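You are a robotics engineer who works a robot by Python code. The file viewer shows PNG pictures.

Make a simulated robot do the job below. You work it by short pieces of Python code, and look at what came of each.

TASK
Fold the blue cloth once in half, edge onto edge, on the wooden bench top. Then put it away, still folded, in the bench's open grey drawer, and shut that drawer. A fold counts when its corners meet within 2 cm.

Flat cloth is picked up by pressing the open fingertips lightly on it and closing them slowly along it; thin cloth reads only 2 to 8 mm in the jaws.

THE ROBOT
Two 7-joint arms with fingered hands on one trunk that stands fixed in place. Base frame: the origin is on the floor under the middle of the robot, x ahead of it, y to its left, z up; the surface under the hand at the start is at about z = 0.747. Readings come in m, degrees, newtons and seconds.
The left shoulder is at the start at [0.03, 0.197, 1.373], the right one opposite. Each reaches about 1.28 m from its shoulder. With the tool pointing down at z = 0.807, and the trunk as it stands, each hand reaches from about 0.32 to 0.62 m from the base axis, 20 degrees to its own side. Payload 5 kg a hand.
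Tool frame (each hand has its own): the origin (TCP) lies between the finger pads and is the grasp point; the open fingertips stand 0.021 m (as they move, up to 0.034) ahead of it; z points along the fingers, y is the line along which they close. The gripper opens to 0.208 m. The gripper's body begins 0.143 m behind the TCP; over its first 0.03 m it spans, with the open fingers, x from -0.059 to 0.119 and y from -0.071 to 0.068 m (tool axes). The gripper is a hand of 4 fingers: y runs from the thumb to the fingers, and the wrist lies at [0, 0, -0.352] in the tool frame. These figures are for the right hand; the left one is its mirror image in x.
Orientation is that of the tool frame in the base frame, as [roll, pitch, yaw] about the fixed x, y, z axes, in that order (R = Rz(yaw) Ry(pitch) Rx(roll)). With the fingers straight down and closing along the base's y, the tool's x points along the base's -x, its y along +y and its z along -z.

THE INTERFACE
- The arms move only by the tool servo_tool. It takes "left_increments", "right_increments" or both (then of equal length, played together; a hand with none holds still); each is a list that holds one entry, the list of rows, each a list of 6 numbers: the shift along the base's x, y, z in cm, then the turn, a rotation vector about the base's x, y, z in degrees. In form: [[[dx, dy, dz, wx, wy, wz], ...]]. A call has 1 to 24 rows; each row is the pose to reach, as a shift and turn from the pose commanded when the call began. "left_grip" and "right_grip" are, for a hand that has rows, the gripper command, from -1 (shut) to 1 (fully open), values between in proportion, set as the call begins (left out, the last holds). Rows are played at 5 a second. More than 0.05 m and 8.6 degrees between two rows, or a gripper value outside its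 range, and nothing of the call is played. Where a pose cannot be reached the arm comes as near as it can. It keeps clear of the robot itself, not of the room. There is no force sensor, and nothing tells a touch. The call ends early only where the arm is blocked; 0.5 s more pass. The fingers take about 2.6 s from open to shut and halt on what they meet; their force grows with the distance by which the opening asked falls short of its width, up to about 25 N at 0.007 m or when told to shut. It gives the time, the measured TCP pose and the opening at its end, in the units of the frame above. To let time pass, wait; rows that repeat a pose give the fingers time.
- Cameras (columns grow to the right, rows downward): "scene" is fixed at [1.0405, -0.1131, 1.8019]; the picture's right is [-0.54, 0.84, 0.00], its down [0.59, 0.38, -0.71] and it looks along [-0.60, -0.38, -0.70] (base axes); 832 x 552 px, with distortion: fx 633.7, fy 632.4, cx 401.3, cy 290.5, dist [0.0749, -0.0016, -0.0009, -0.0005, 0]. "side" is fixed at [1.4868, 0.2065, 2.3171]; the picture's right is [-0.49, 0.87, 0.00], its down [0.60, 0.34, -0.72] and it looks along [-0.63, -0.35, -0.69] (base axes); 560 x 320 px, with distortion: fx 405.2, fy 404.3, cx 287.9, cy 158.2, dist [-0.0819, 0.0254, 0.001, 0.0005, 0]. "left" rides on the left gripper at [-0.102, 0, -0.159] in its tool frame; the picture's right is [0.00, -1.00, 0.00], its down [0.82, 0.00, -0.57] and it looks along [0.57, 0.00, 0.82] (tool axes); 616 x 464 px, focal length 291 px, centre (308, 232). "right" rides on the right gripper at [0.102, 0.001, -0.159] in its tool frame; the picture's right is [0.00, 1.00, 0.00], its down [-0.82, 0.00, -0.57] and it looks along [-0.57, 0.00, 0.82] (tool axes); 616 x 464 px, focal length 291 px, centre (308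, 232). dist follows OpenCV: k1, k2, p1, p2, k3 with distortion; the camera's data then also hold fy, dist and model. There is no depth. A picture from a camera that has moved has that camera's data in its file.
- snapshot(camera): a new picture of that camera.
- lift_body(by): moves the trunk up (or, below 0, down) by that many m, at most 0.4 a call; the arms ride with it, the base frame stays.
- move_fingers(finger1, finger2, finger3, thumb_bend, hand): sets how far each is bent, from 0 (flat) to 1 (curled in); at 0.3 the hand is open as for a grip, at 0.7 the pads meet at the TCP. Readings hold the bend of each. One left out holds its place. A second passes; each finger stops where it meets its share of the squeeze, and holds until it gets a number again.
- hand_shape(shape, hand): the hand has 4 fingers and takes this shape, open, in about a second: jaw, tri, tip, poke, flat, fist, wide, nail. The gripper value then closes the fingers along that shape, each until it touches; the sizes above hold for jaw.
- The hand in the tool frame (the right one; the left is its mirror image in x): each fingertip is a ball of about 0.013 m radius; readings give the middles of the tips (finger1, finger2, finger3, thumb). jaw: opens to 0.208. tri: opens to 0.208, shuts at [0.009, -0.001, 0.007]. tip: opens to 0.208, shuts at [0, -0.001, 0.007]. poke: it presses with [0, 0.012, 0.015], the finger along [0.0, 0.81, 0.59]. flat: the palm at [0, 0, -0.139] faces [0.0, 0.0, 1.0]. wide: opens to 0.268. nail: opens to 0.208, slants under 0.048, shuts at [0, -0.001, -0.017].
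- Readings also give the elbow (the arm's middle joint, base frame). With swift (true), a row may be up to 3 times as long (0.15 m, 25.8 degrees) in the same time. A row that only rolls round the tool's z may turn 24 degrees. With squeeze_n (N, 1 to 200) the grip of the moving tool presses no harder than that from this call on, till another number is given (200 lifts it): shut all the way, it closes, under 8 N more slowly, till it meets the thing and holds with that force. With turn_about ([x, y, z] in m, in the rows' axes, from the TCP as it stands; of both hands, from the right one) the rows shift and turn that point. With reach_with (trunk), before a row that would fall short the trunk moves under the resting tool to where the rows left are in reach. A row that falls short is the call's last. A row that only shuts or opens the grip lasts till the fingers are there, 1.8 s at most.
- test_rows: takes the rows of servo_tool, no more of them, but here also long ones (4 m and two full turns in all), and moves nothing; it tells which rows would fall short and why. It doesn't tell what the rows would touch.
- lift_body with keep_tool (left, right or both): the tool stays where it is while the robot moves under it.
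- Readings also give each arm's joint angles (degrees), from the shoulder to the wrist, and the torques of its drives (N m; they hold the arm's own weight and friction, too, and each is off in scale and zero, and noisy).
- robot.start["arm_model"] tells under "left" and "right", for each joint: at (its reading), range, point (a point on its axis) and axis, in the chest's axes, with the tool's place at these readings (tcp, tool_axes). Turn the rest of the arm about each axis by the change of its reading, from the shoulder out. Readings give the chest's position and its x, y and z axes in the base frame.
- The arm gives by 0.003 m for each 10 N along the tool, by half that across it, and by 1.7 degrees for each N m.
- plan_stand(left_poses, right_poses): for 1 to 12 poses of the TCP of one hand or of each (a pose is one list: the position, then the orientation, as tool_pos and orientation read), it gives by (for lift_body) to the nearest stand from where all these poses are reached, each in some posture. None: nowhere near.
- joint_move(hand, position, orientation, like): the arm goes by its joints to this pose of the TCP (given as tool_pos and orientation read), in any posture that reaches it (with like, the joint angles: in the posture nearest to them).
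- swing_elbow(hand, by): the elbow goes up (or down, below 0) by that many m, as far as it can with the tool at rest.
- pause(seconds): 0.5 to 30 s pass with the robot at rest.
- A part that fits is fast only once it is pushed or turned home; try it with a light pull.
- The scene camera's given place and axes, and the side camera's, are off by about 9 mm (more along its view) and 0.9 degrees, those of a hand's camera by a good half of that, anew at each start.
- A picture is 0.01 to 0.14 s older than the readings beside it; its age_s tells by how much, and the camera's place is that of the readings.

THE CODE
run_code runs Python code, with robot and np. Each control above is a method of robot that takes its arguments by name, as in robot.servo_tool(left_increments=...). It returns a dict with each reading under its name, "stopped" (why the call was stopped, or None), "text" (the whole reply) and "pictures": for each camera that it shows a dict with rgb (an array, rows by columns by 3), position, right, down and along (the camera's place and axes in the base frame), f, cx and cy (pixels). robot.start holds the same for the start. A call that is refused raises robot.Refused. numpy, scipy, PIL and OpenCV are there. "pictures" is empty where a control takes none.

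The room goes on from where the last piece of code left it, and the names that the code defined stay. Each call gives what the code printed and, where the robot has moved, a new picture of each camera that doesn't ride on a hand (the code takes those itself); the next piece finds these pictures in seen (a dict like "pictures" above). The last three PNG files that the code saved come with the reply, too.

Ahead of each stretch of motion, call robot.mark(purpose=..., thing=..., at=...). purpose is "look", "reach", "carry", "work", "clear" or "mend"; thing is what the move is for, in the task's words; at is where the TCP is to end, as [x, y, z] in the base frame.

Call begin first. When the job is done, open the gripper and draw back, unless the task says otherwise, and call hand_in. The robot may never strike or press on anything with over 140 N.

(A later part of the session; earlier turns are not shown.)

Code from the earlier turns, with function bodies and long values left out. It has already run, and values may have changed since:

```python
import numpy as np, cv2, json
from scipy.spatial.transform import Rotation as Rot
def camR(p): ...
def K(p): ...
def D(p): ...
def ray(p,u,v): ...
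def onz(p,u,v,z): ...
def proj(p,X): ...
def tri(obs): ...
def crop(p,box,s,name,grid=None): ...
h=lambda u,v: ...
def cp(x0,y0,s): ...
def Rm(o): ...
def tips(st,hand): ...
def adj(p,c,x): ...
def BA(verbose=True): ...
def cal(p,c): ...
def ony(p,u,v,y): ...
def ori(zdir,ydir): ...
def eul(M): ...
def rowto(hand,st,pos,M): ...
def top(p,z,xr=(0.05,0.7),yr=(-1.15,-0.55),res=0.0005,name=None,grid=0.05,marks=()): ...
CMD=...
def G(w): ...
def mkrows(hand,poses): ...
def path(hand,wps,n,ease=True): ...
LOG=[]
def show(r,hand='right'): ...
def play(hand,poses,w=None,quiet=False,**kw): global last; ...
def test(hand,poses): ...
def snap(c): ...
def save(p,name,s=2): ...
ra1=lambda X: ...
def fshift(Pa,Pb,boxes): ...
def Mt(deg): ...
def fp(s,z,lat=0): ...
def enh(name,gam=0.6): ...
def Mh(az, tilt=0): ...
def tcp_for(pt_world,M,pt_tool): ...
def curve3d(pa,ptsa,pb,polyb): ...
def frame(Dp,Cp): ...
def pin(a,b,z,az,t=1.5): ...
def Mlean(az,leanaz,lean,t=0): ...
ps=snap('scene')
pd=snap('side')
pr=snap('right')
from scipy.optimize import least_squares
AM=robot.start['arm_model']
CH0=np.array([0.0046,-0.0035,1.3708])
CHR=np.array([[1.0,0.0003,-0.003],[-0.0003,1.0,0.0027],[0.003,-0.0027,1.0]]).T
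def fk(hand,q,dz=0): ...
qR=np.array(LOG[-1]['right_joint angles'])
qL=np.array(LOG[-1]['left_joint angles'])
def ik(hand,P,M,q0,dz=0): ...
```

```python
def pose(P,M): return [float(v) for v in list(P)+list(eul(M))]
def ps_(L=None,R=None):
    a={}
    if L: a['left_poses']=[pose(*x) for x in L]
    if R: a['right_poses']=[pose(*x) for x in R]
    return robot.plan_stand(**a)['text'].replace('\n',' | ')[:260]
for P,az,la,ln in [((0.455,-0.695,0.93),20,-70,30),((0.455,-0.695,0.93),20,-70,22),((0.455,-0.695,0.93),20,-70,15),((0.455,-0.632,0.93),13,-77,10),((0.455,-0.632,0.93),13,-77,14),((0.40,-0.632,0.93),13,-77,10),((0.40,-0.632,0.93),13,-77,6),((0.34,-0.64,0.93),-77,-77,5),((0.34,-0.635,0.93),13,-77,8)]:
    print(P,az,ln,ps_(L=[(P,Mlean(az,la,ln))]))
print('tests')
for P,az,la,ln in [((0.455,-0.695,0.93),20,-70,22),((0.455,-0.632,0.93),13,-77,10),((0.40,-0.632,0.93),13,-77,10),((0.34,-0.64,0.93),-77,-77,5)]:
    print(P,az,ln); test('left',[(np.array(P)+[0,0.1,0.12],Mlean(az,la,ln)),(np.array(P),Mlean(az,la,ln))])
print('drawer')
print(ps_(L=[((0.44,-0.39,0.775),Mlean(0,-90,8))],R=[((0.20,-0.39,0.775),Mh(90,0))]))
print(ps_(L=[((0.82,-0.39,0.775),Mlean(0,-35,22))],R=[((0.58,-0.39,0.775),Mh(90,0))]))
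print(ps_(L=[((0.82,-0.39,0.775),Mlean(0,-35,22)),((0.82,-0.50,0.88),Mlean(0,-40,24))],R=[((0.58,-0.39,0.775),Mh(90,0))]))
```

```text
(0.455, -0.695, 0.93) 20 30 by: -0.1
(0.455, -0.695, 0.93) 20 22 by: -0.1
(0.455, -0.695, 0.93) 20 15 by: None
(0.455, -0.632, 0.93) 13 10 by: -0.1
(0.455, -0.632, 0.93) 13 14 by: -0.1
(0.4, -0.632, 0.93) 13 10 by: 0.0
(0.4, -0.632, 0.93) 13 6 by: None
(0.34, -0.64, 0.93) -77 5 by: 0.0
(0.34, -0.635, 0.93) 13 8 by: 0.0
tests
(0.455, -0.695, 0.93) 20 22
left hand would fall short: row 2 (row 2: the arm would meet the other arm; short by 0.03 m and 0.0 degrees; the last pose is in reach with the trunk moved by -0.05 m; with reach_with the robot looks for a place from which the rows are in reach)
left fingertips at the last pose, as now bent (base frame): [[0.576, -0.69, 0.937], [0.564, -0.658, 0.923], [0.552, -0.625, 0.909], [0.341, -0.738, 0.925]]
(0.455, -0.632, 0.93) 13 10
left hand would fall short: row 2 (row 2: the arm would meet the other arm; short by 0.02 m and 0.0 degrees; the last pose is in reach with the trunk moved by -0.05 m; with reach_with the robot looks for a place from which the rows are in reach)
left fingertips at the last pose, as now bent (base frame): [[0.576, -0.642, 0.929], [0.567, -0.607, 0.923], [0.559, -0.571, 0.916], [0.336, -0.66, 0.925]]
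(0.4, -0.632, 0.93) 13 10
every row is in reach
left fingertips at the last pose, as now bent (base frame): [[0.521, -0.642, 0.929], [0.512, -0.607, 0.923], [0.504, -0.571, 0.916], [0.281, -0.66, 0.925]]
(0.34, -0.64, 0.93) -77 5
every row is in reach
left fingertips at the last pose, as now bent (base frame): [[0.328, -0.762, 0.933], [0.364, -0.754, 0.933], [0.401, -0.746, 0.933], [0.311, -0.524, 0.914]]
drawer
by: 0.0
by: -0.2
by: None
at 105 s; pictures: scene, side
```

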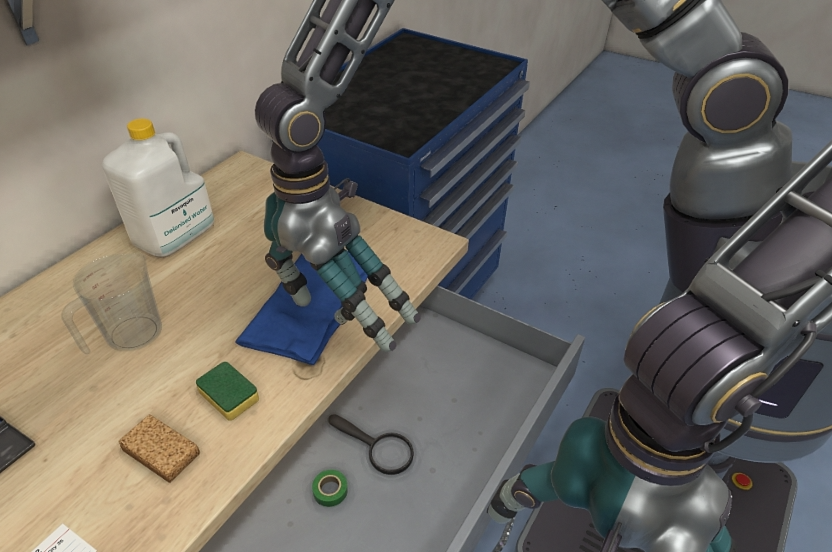

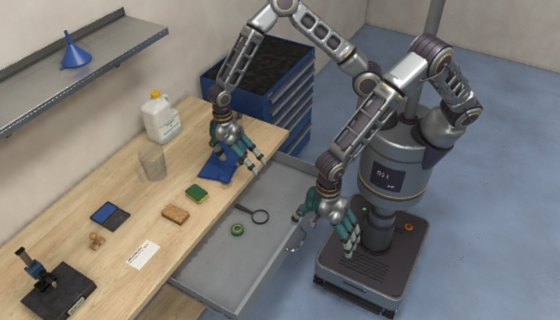

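```python
def test2(L,R): print(robot.test_rows(left_increments=[mkrows('left',L)],right_increments=[mkrows('right',R)])['text'])
def Mrel(M,deg): return Rot.from_euler('z',deg,degrees=True).as_matrix()@M
for dx in (-0.06,-0.09,-0.12):
    Lp=np.array([0.456+dx,-0.721+0.07,0.931]); Rp=np.array([0.228+dx,-0.771+0.07,0.931])
    print('dx',dx)
    test2([(np.array([0.55,-0.35,1.08]),Mh(10,0)),(Lp+[0.03,0.06,0.07],Mh(-77,8)),(Lp,Mh(-77,4.5))],[(np.array([0.228,-0.771,0.931]),Mh(103,3)),(Rp,Mh(103,3)),(Rp,Mh(103,3))])
    print(ik('left',Lp,Mh(-77,4.5),np.array([-71,90,-8,51,2,52,-9.]))[0], ik('right',Rp,Mh(103,3),qR)[0])
```

```text
dx -0.06
every row is in reach
left fingertips at the last pose, as now bent (base frame): [[0.384, -0.773, 0.933], [0.42, -0.765, 0.933], [0.457, -0.757, 0.933], [0.367, -0.535, 0.916]]
right fingertips at the last pose, as now bent (base frame): [[0.095, -0.549, 0.961], [0.158, -0.657, 0.927], [0.167, -0.532, 0.961], [0.178, -0.742, 0.924]]
[-66.8731  96.6116  -8.4677  36.6741   1.6147  60.7372 -11.3356] [  96.2501   26.4324   25.8964  118.0912  -39.5224   26.3963 -143.2115]
dx -0.09
every row is in reach
left fingertips at the last pose, as now bent (base frame): [[0.354, -0.773, 0.933], [0.39, -0.765, 0.933], [0.427, -0.757, 0.933], [0.337, -0.535, 0.916]]
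right fingertips at the last pose, as now bent (base frame): [[0.065, -0.549, 0.961], [0.128, -0.657, 0.927], [0.137, -0.532, 0.961], [0.148, -0.742, 0.924]]
[-69.1024  94.1972  -8.1785  42.4424   1.9064  57.6357  -9.7291] [ 100.1385   25.9252   26.6782  119.1688  -39.0091   25.3963 -146.5063]
dx -0.12
every row is in reach
left fingertips at the last pose, as now bent (base frame): [[0.324, -0.773, 0.933], [0.36, -0.765, 0.933], [0.397, -0.757, 0.933], [0.307, -0.535, 0.916]]
right fingertips at the last pose, as now bent (base frame): [[0.035, -0.549, 0.961], [0.098, -0.657, 0.927], [0.107, -0.532, 0.961], [0.118, -0.742, 0.924]]
[-71.2788  92.3461  -7.9019  46.9855   2.2229  55.1788  -8.0906] [ 104.2398   25.6032   27.6623  119.9968  -38.479    24.5789 -149.9478]
at 105 s; pictures: scene, side
```

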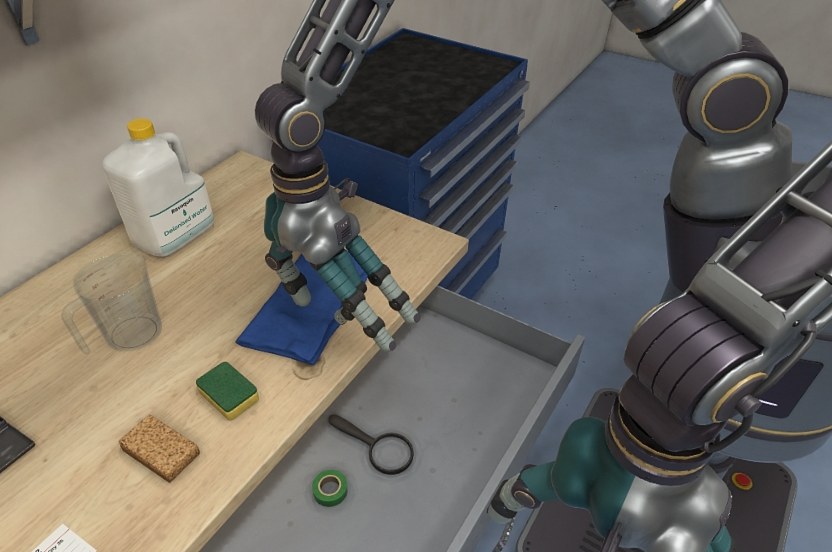

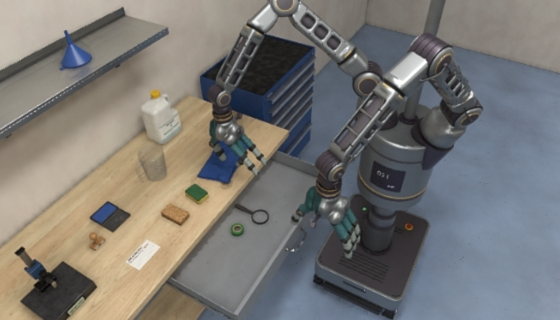

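```python
dx=-0.10
Lp=np.array([0.456+dx,-0.721+0.068,0.931]); Rp=np.array([0.228+dx,-0.771+0.068,0.931])
def seq(rl,ll):
    L=[(np.array([0.55,-0.35,1.08]),Mh(10,0)),(Lp+[0.03,0.06,0.07],Mh(-77,8)),(Lp,Mh(-77,4.5)),(Lp+[0.01,0.02,0.10],Mh(-80,8)),(np.array([0.43,-0.52,1.0]),Mh(-90,6)),(np.array([0.43,-0.51,0.89]),Mh(-90,ll)),(np.array([0.43,-0.385,0.79]),Mh(-90,ll)),(np.array([0.43,-0.395,0.775]),Mh(-90,ll))]
    R=[(np.array([0.228,-0.771,0.931]),Mh(103,3)),(Rp,Mh(103,3)),(Rp,Mh(103,3)),(Rp+[0.01,0.03,0.10],Mh(100,3)),(np.array([0.195,-0.52,1.0]),Mh(90,3)),(np.array([0.195,-0.51,0.89]),Mh(90,rl/2)),(np.array([0.195,-0.385,0.79]),Mh(90,rl)),(np.array([0.195,-0.395,0.775]),Mh(90,rl))]
    test2(L,R)
    q=qR.copy()
    for P,M in R: q,e=ik('right',P,M,q); print(np.round(q),round(e,1),fk('right',q)[2][3])
for rl in (3,12,20):
    print('tilt',rl); seq(rl,5)
```

```text
tilt 3
every row is in reach
left fingertips at the last pose, as now bent (base frame): [[0.391, -0.512, 0.778], [0.428, -0.512, 0.778], [0.465, -0.512, 0.778], [0.428, -0.276, 0.759]]
right fingertips at the last pose, as now bent (base frame): [[0.158, -0.23, 0.805], [0.195, -0.35, 0.771], [0.232, -0.23, 0.805], [0.195, -0.437, 0.768]]
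[  92.   32.   27.  105.  -37.   35. -144.] 0.0 [ 0.0401 -0.5995  1.635 ]
[ 101.   26.   26.  119.  -38.   25. -148.] 0.0 [ 0.0025 -0.5669  1.6781]
[ 101.   26.   26.  119.  -38.   25. -148.] 0.0 [ 0.0025 -0.5669  1.6781]
[ 106.   13.   33.  124.  -24.   31. -156.] 0.0 [ 0.0134 -0.4869  1.7553]
[  86.   10.   25.  142.  -43.   18. -113.] 0.0 [ 0.0555 -0.4697  1.7673]
[  96.   31.   35.  142. -104.   25.  -56.] 0.0 [ 0.0263 -0.5922  1.6459]
[  97.   58.   38.  146. -132.   49.  -32.] 1.9 [ 0.0026 -0.6725  1.4373]
[  98.   59.   37.  144. -133.   49.  -33.] 0.0 [-0.0012 -0.6735  1.428 ]
tilt 12
every row is in reach
left fingertips at the last pose, as now bent (base frame): [[0.391, -0.512, 0.778], [0.428, -0.512, 0.778], [0.465, -0.512, 0.778], [0.428, -0.276, 0.759]]
right fingertips at the last pose, as now bent (base frame): [[0.158, -0.237, 0.83], [0.195, -0.349, 0.778], [0.232, -0.237, 0.83], [0.195, -0.436, 0.761]]
[  92.   32.   27.  105.  -37.   35. -144.] 0.0 [ 0.0401 -0.5995  1.635 ]
[ 101.   26.   26.  119.  -38.   25. -148.] 0.0 [ 0.0025 -0.5669  1.6781]
[ 101.   26.   26.  119.  -38.   25. -148.] 0.0 [ 0.0025 -0.5669  1.6781]
[ 106.   13.   33.  124.  -24.   31. -156.] 0.0 [ 0.0134 -0.4869  1.7553]
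[  86.   10.   25.  142.  -43.   18. -113.] 0.0 [ 0.0555 -0.4697  1.7673]
[  61.   26.   -6.  138.  -51.    4. -106.] 0.0 [ 0.1487 -0.5453  1.6816]
[  45.   47.  -19.  141.  -36.  -16. -112.] 0.0 [ 0.2882 -0.5581  1.5567]
[  46.   48.  -18.  139.  -37.  -16. -112.] 0.0 [ 0.2859 -0.5666  1.5426]
tilt 20
every row is in reach
left fingertips at the last pose, as now bent (base frame): [[0.391, -0.512, 0.778], [0.428, -0.512, 0.778], [0.465, -0.512, 0.778], [0.428, -0.276, 0.759]]
right fingertips at the last pose, as now bent (base frame): [[0.158, -0.246, 0.851], [0.195, -0.35, 0.784], [0.232, -0.246, 0.851], [0.195, -0.433, 0.756]]
[  92.   32.   27.  105.  -37.   35. -144.] 0.0 [ 0.0401 -0.5995  1.635 ]
[ 101.   26.   26.  119.  -38.   25. -148.] 0.0 [ 0.0025 -0.5669  1.6781]
[ 101.   26.   26.  119.  -38.   25. -148.] 0.0 [ 0.0025 -0.5669  1.6781]
[ 106.   13.   33.  124.  -24.   31. -156.] 0.0 [ 0.0134 -0.4869  1.7553]
[  86.   10.   25.  142.  -43.   18. -113.] 0.0 [ 0.0555 -0.4697  1.7673]
[  80.   27.   14.  135.  -51.   13. -109.] 0.0 [ 0.0847 -0.5731  1.6667]
[  66.   44.    0.  135.  -49.    0. -107.] 0.0 [ 0.1767 -0.6191  1.5495]
[  68.   46.    1.  133.  -50.    1. -108.] 0.0 [ 0.1712 -0.6268  1.5349]
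at 105 s; pictures: scene, side
```

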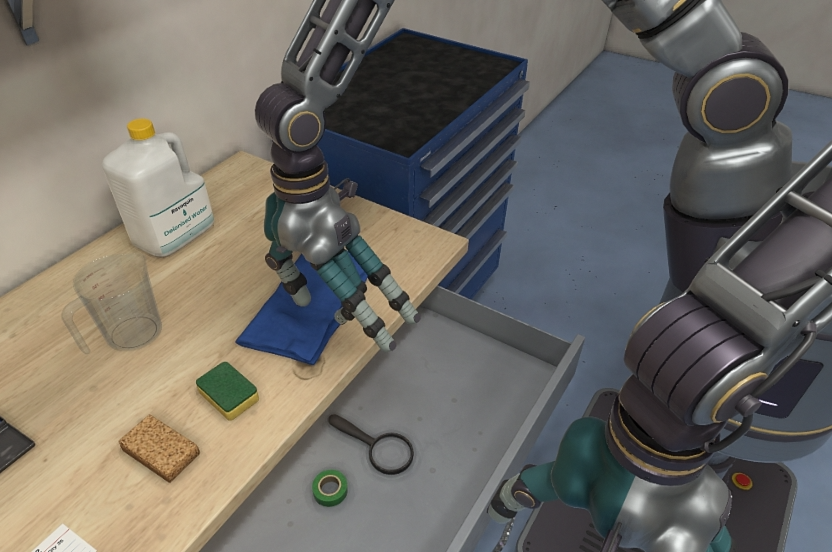

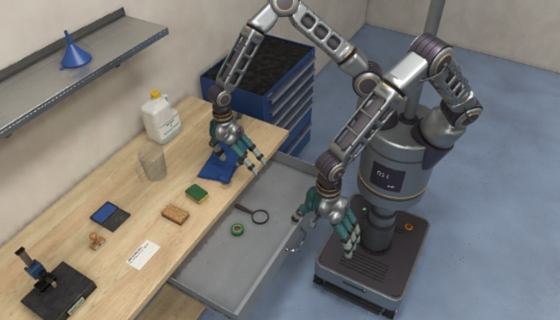

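```python
tgt=np.array([0.230,-0.771,0.985])
robot.mark(purpose='reach',thing='blue cloth',at=[0.230,-0.771,0.931])
r=robot.hand_shape(shape='jaw',hand='right')
r=play('right',path('right',[(np.array([0.30,-0.74,1.01]),Mh(99,2)),(tgt,Mh(103,1.5))],11),w=0.056)
pr=snap('right'); ps=snap('scene')
save(pr,'r.png')
T=tips(r,'right'); print(T)
top(cal(pr,'right'),0.911,(0.10,0.55),(-0.95,-0.58),0.0005,'rt.png',marks=T)
crop(ps,(200,180,440,400),5,'s.png')
```

```text
t 108.4 stopped None pos [0.2296, -0.7682, 0.987] cmd [ 0.23  -0.771  0.985] ori [178.2, 0.1, -167.3] w 0.0622
  tips [[0.0369, 0.0411, 0.0089], [-0.0004, 0.0416, 0.0081], [-0.0374, 0.0416, 0.008], [-0.0008, -0.0501, 0.0057]] bend [0.59, 0.59, 0.59, 0.57] tipz [0.9793 0.9802 0.9804 0.9797]
  q [93.2, 25.0, 28.5, 107.8, -31.9, 36.4, -147.8] tau [-2.78, -45.49, 8.12, -11.02, 0.17, 0.55, -0.01] elbow [0.0358, -0.5601, 1.6844] chest [0.0038, -0.0039, 1.3709]
[[ 0.1845 -0.736   0.9793]
 [ 0.2208 -0.7273  0.9802]
 [ 0.2569 -0.7192  0.9804]
 [ 0.2414 -0.8167  0.9797]]
at 108 s; pictures: scene, side, r.png, rt.png, s.png
```

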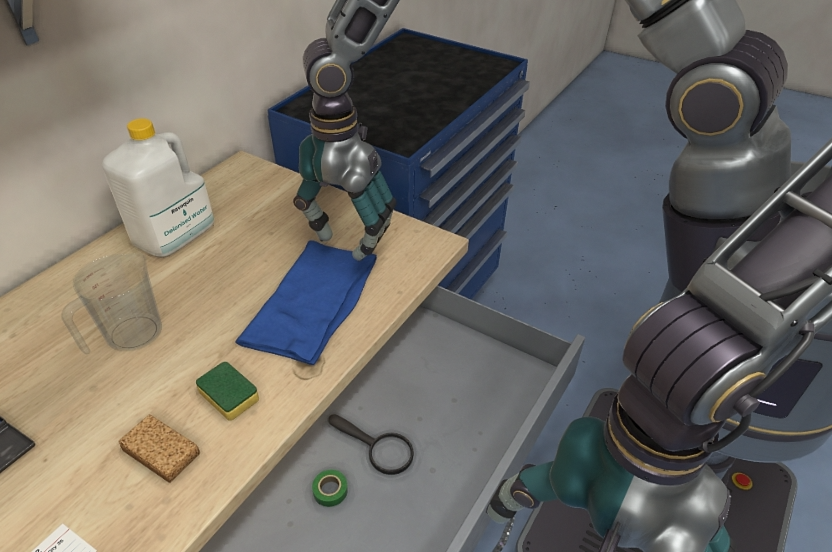

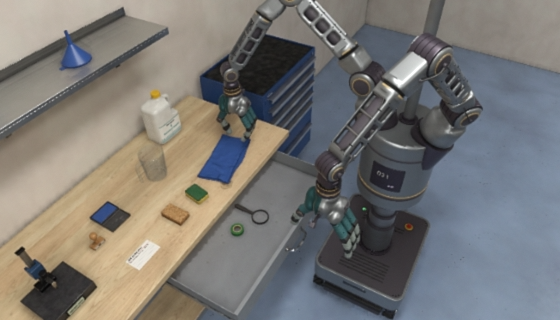

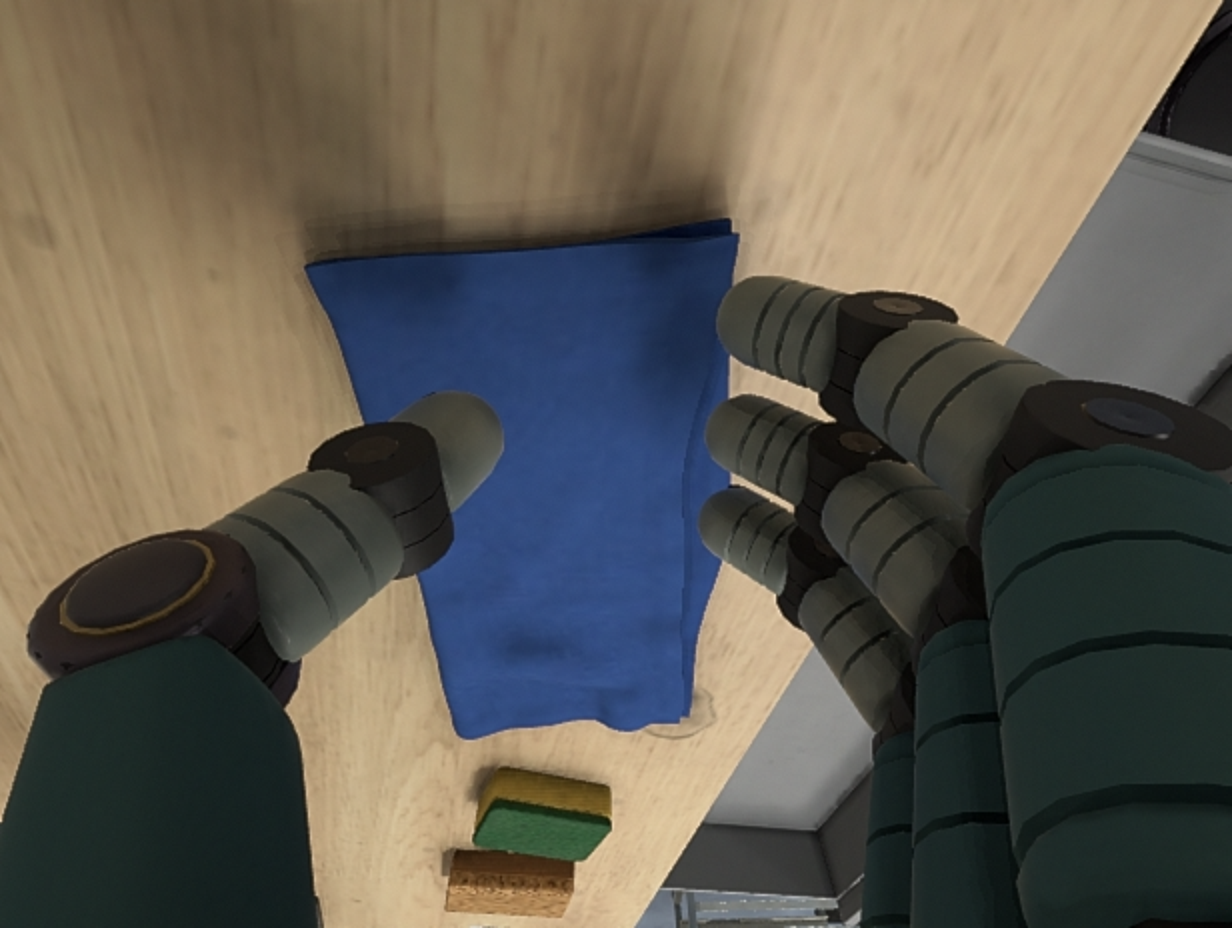

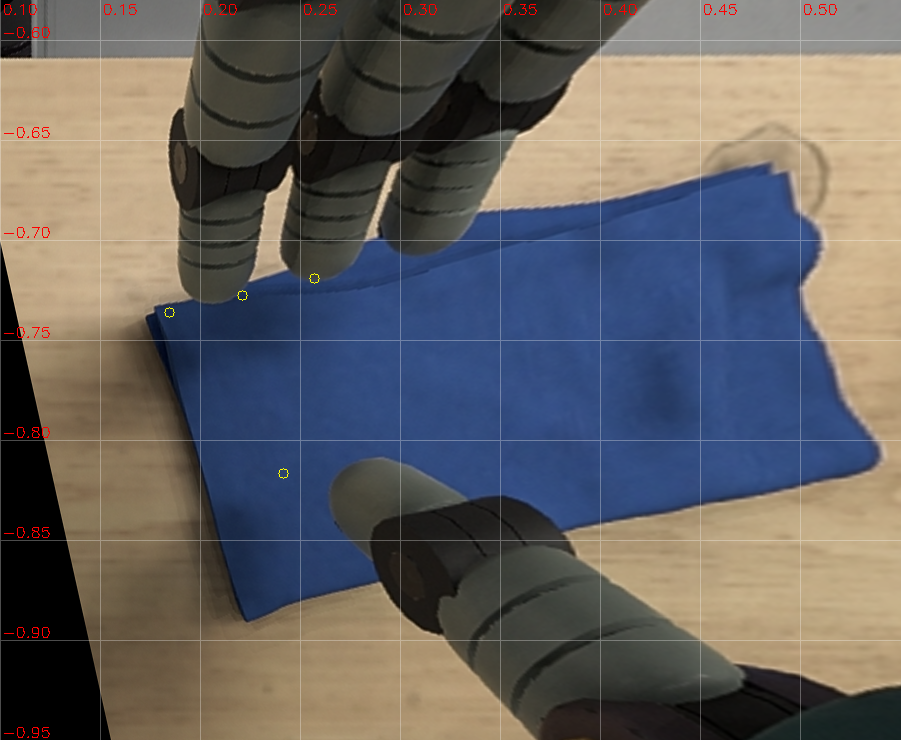

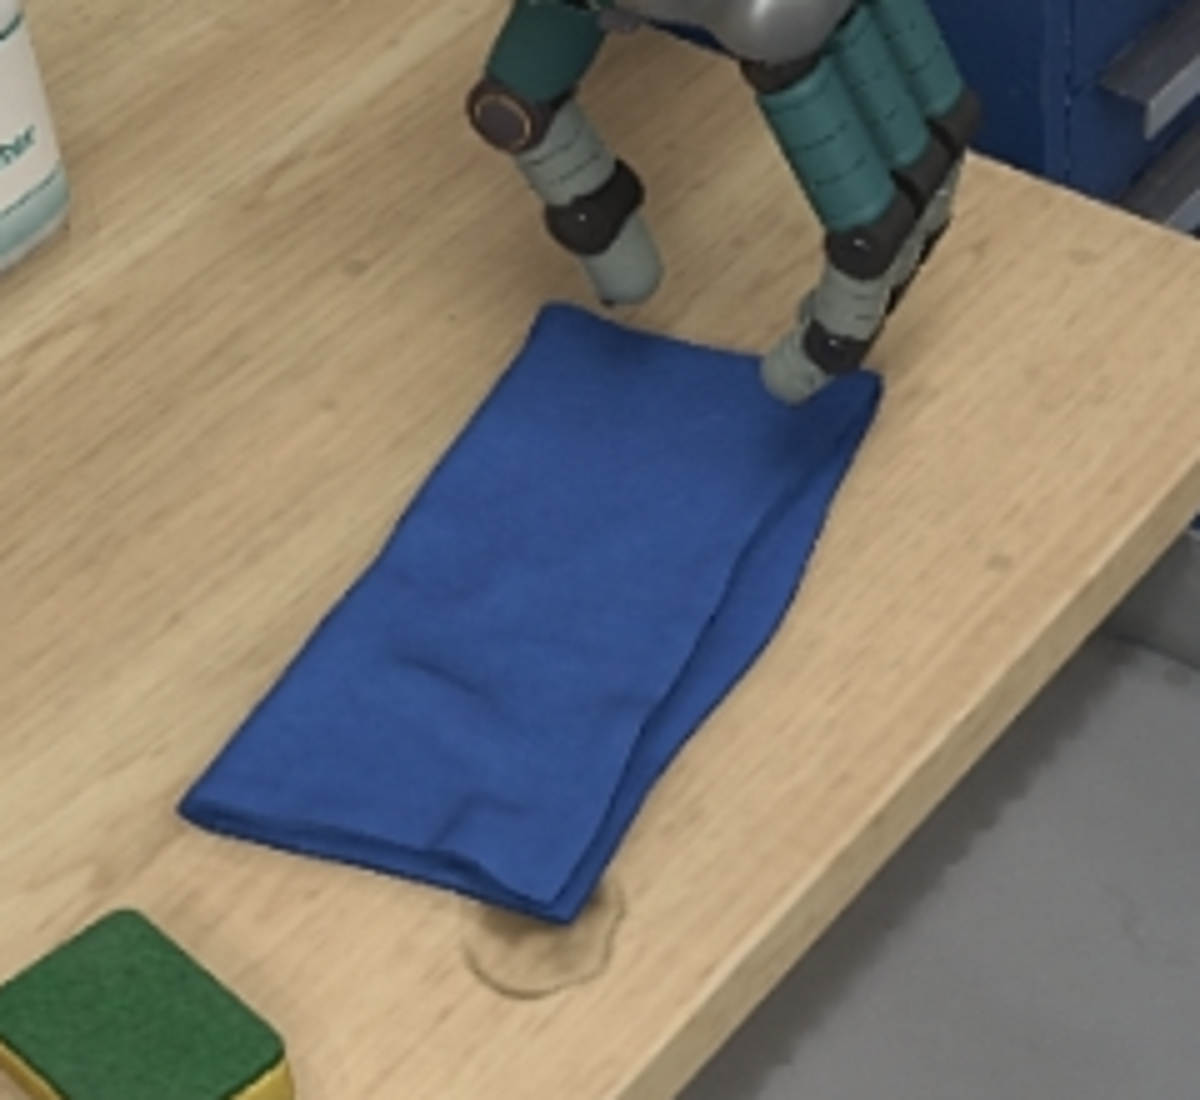

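```python
pc=cal(pr,'right')
print('bench edge',[onz(pc,*h(u,v),0.905) for u,v in [(1217,0),(1143,131),(1010,340),(740,765),(662,888)]])
pR0=pr; pS0=ps
tgt=np.array([0.2305,-0.7765,0.9250])
robot.mark(purpose='reach',thing='blue cloth',at=list(tgt))
r=play('right',path('right',[(tgt+[0,0,0.012],Mh(103,1.5)),(tgt,Mh(103,1.5))],7),w=0.049)
pr=snap('right'); ps=snap('scene')
save(pr,'r.png'); T=tips(r,'right'); print(T)
crop(ps,(200,180,440,400),5,'s.png')
```

```text
bench edge [array([ 0.0786, -0.606 ,  0.905 ]), array([ 0.115 , -0.6028,  0.905 ]), array([ 0.195 , -0.6023,  0.905 ]), array([ 0.5502, -0.5997,  0.905 ]), array([ 0.7894, -0.5977,  0.905 ])]
t 110.3 stopped None pos [0.23, -0.7736, 0.9289] cmd [ 0.2305 -0.7765  0.925 ] ori [178.4, 0.1, -166.9] w 0.0496
  tips [[0.037, 0.0373, 0.0087], [-0.0004, 0.0379, 0.0085], [-0.036, 0.0374, 0.0077], [0.0006, -0.0392, 0.0062]] bend [0.61, 0.6, 0.6, 0.61] tipz [0.9212 0.9215 0.9223 0.9216]
  q [90.2, 30.8, 24.7, 106.2, -36.5, 32.3, -144.7] tau [-3.75, -43.76, 8.1, -8.25, 0.17, -0.06, 0.09] elbow [0.0489, -0.5934, 1.6473] chest [0.0031, -0.0048, 1.3723]
[[ 0.1855 -0.7454  0.9212]
 [ 0.2218 -0.7364  0.9215]
 [ 0.2566 -0.7288  0.9223]
 [ 0.2383 -0.8117  0.9216]]
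at 110 s; pictures: scene, side, r.png, s.png
```

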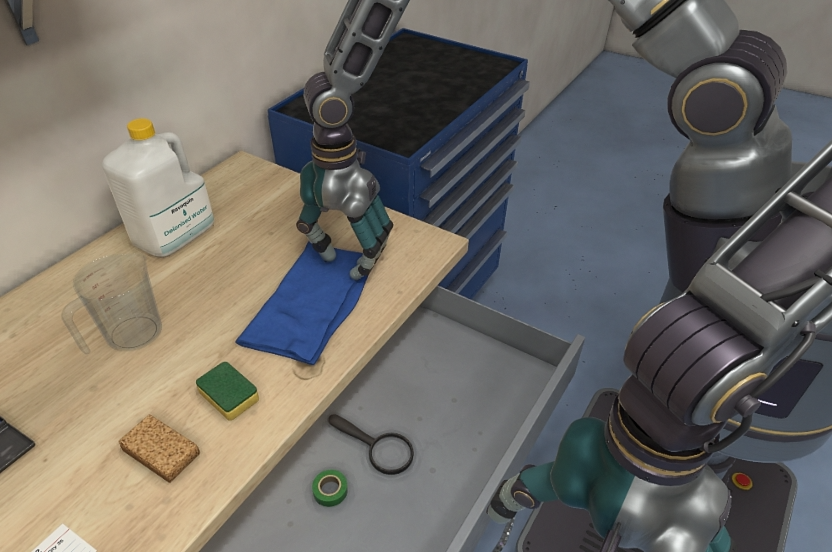

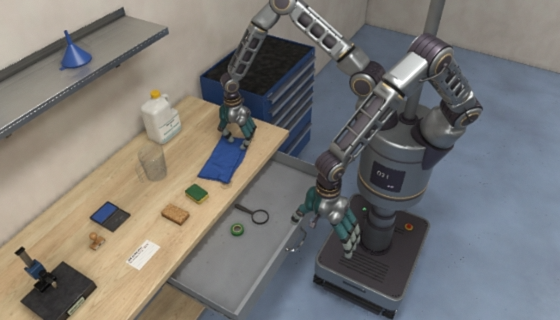

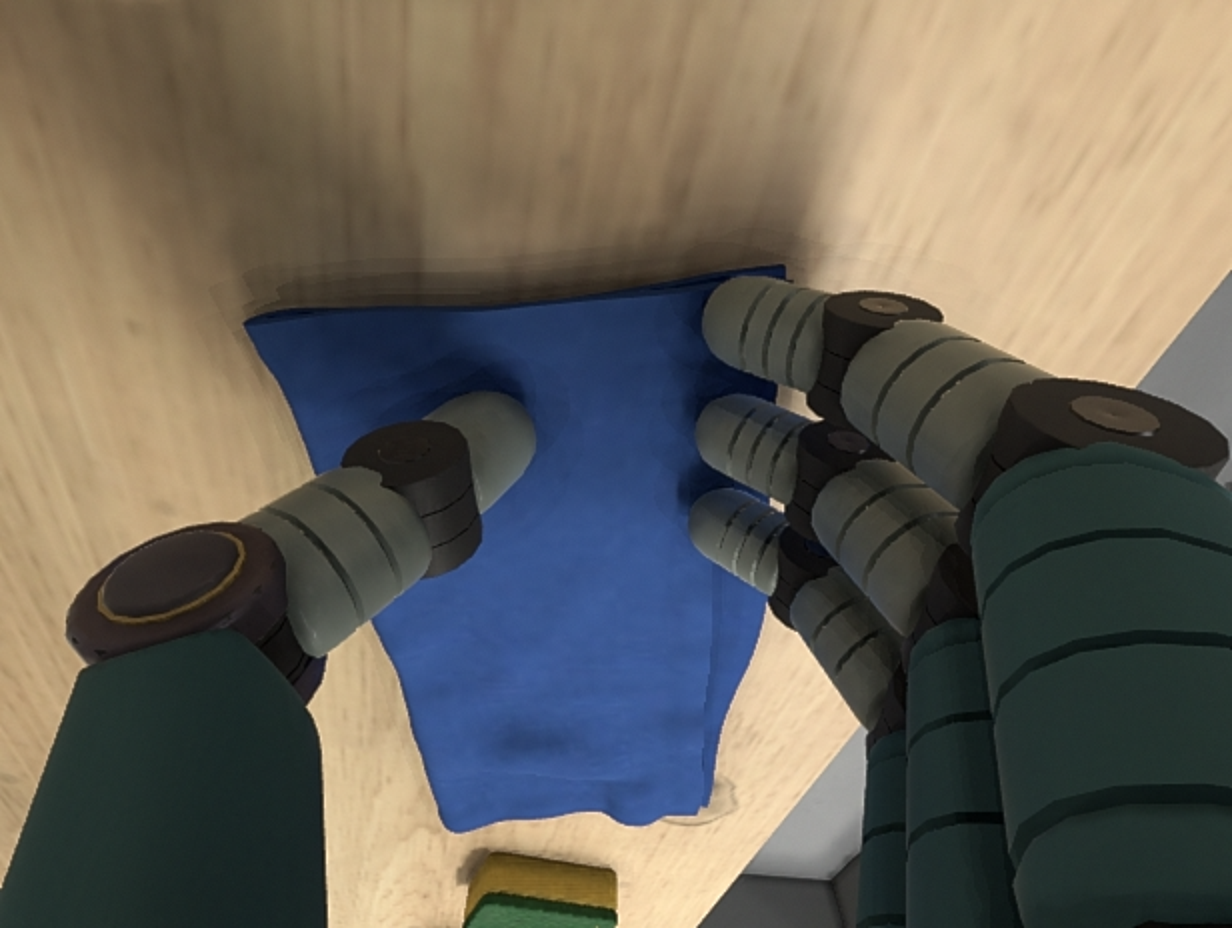

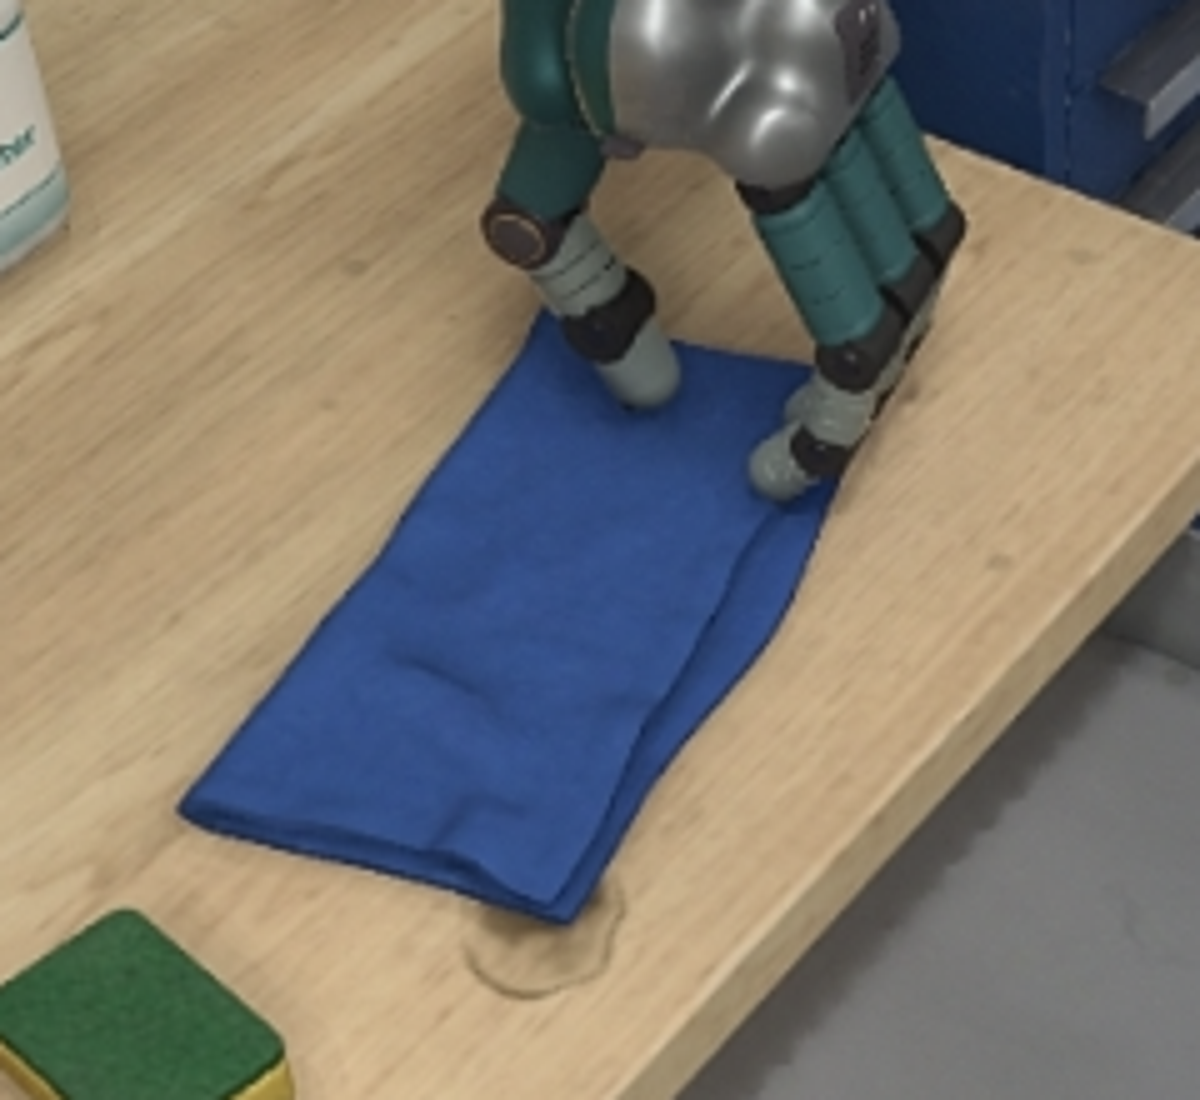

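```python
P0=CMD['right'][0].copy(); SL=np.array([-0.10,0.066,0.0])
end=P0+SL+[0,0,0.0008]
robot.mark(purpose='carry',thing='blue cloth',at=list(end))
r=play('right',path('right',[(P0+0.25*SL+[0,0,0.0008],Mh(103,1.5))],5))
pr=snap('right'); ps=snap('scene')
save(pr,'r.png'); T=tips(r,'right'); print(T)
crop(ps,(200,160,440,380),5,'s.png')
```

```text
t 111.8 stopped None pos [0.2066, -0.758, 0.9288] cmd [ 0.2055 -0.76    0.9258] ori [178.6, 0.3, -166.9] w 0.0481
  tips [[0.0379, 0.036, 0.0093], [-0.0001, 0.037, 0.0094], [-0.0365, 0.0367, 0.0082], [0.0006, -0.0392, 0.0062]] bend [0.61, 0.61, 0.61, 0.61] tipz [0.9202 0.9203 0.9217 0.9216]
  q [92.3, 29.0, 24.5, 110.1, -36.5, 29.6, -145.6] tau [-1.54, -42.68, 6.67, -7.23, 0.18, 1.04, 0.03] elbow [0.0357, -0.5868, 1.658] chest [0.0033, -0.0052, 1.3722]
[[ 0.1615 -0.7313  0.9202]
 [ 0.1983 -0.7217  0.9203]
 [ 0.2338 -0.7138  0.9217]
 [ 0.2149 -0.7961  0.9216]]
at 112 s; pictures: scene, side, r.png, s.png
```

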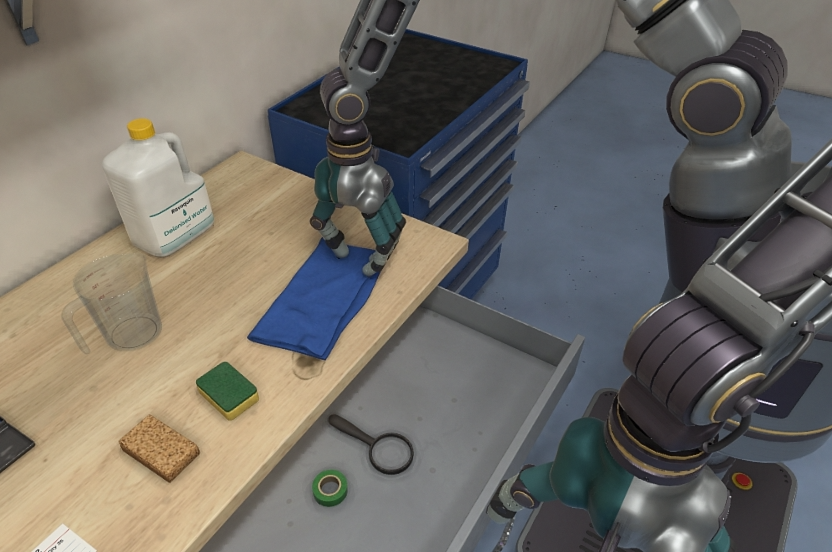

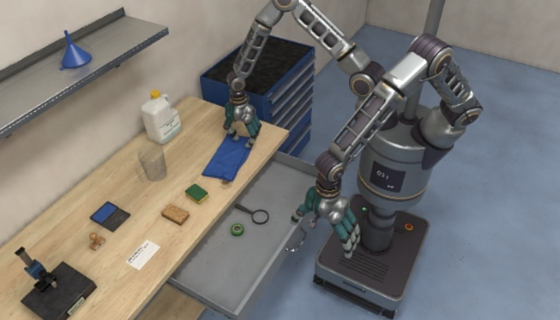

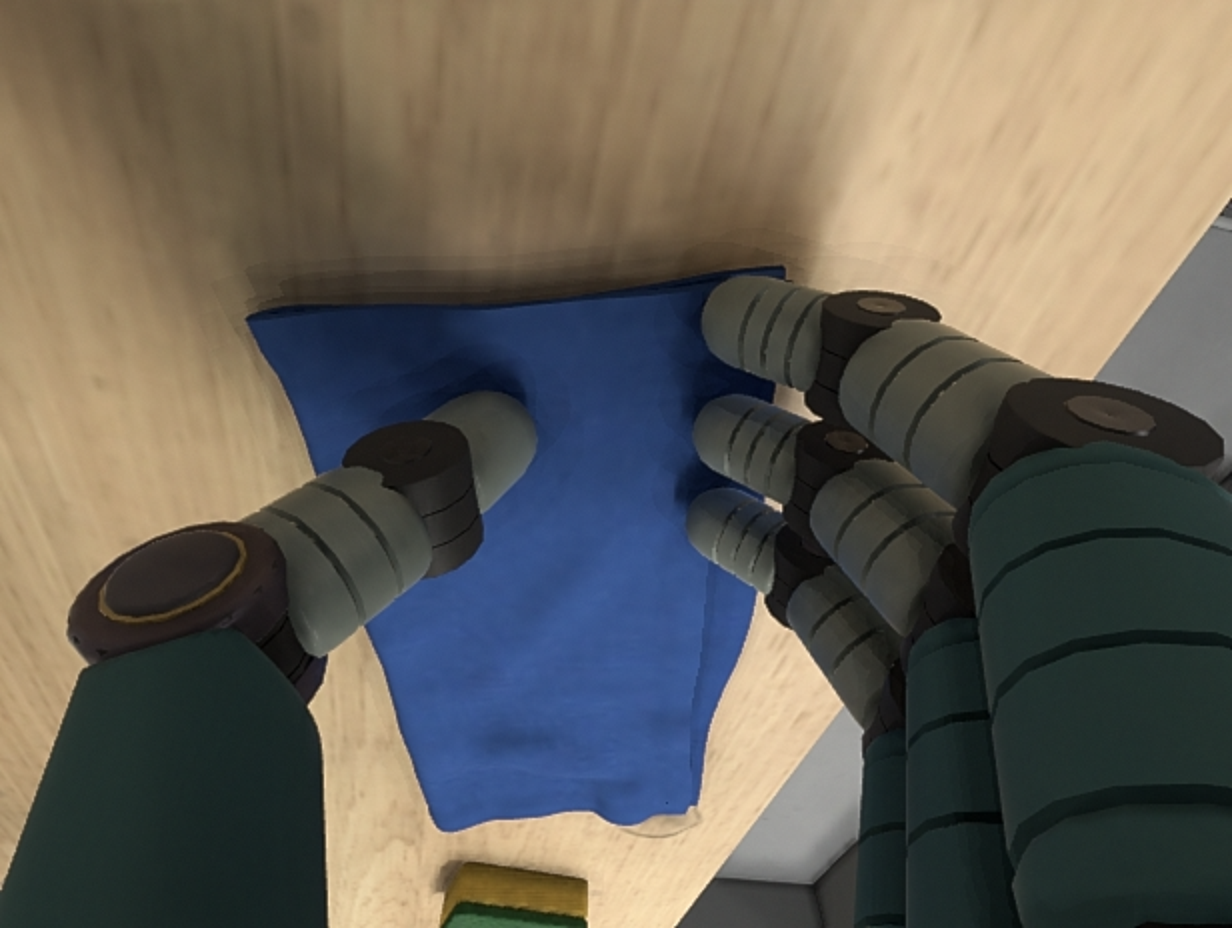

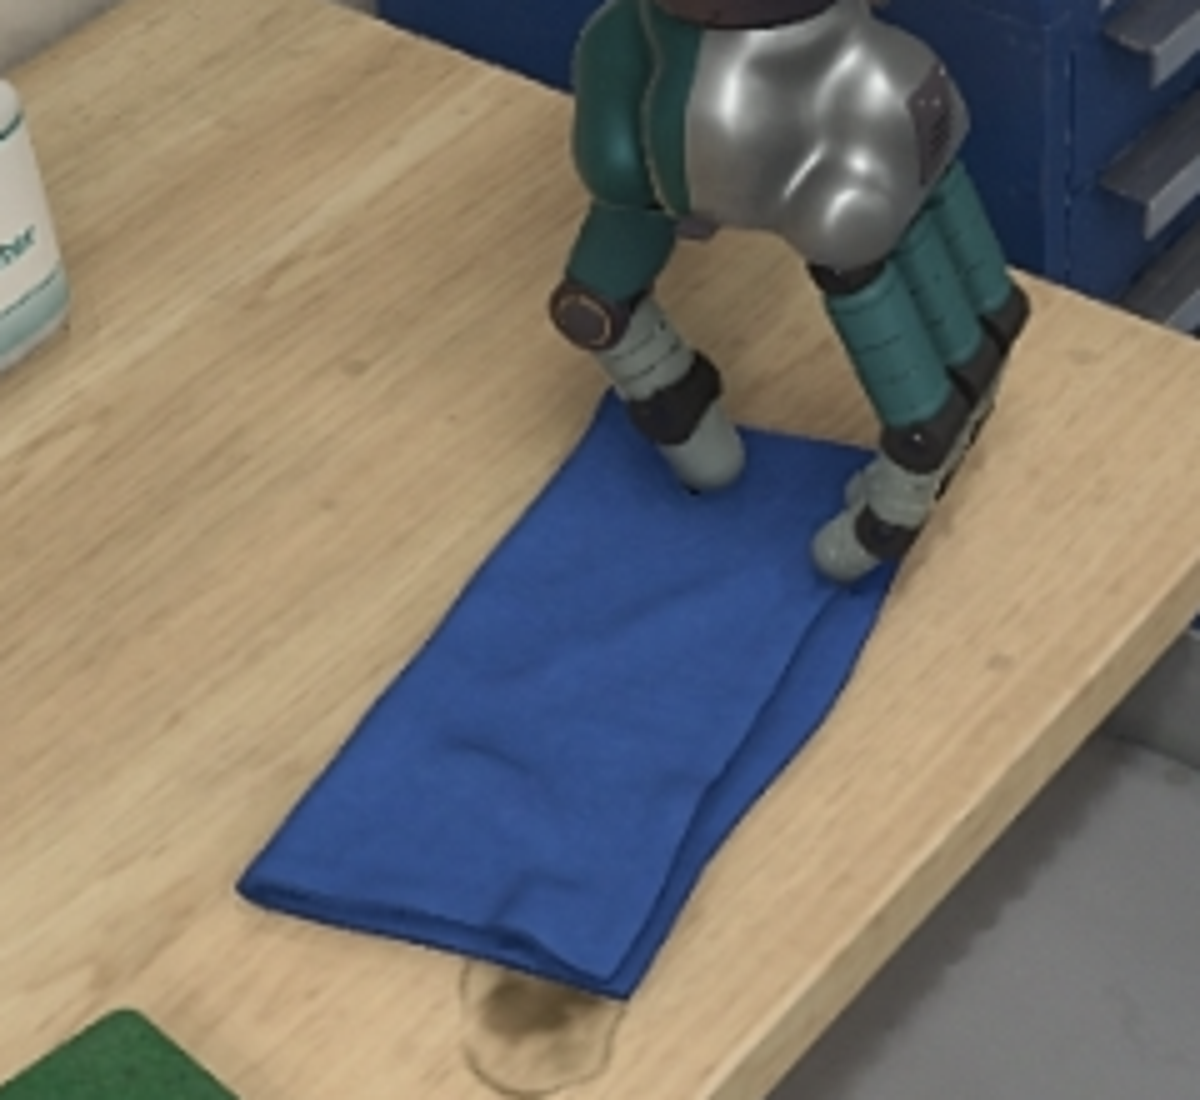

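```python
end=P0+np.array([-0.10,0.072,0.0008])
robot.mark(purpose='carry',thing='blue cloth',at=list(end))
r=play('right',path('right',[(end,Mh(103,1.5))],11))
pr=snap('right'); ps=snap('scene')
save(pr,'r.png'); T=tips(r,'right'); print(T)
crop(ps,(240,160,480,380),5,'s.png')
top(cal(ps,'scene'),0.910,(0.0,0.5),(-0.9,-0.5),0.0005,'st.png',marks=T)
```

```text
t 114.5 stopped None pos [0.1324, -0.7024, 0.9288] cmd [ 0.1305 -0.7045  0.9258] ori [178.9, 0.3, -166.8] w 0.0489
  tips [[0.037, 0.0375, 0.0074], [-0.0003, 0.0373, 0.0079], [-0.0365, 0.0367, 0.0082], [0.0006, -0.0392, 0.0062]] bend [0.61, 0.61, 0.61, 0.61] tipz [0.9219 0.9216 0.9215 0.9218]
  q [98.7, 24.4, 23.2, 121.3, -37.7, 21.2, -148.5] tau [-0.31, -38.62, 4.42, -4.63, 0.11, 1.11, 0.04] elbow [0.0108, -0.5584, 1.684] chest [0.003, -0.0049, 1.3722]
[[ 0.0878 -0.6742  0.9219]
 [ 0.1242 -0.6659  0.9216]
 [ 0.1596 -0.6582  0.9215]
 [ 0.1408 -0.7406  0.9218]]
at 114 s; pictures: scene, side, r.png, s.png, st.png
```

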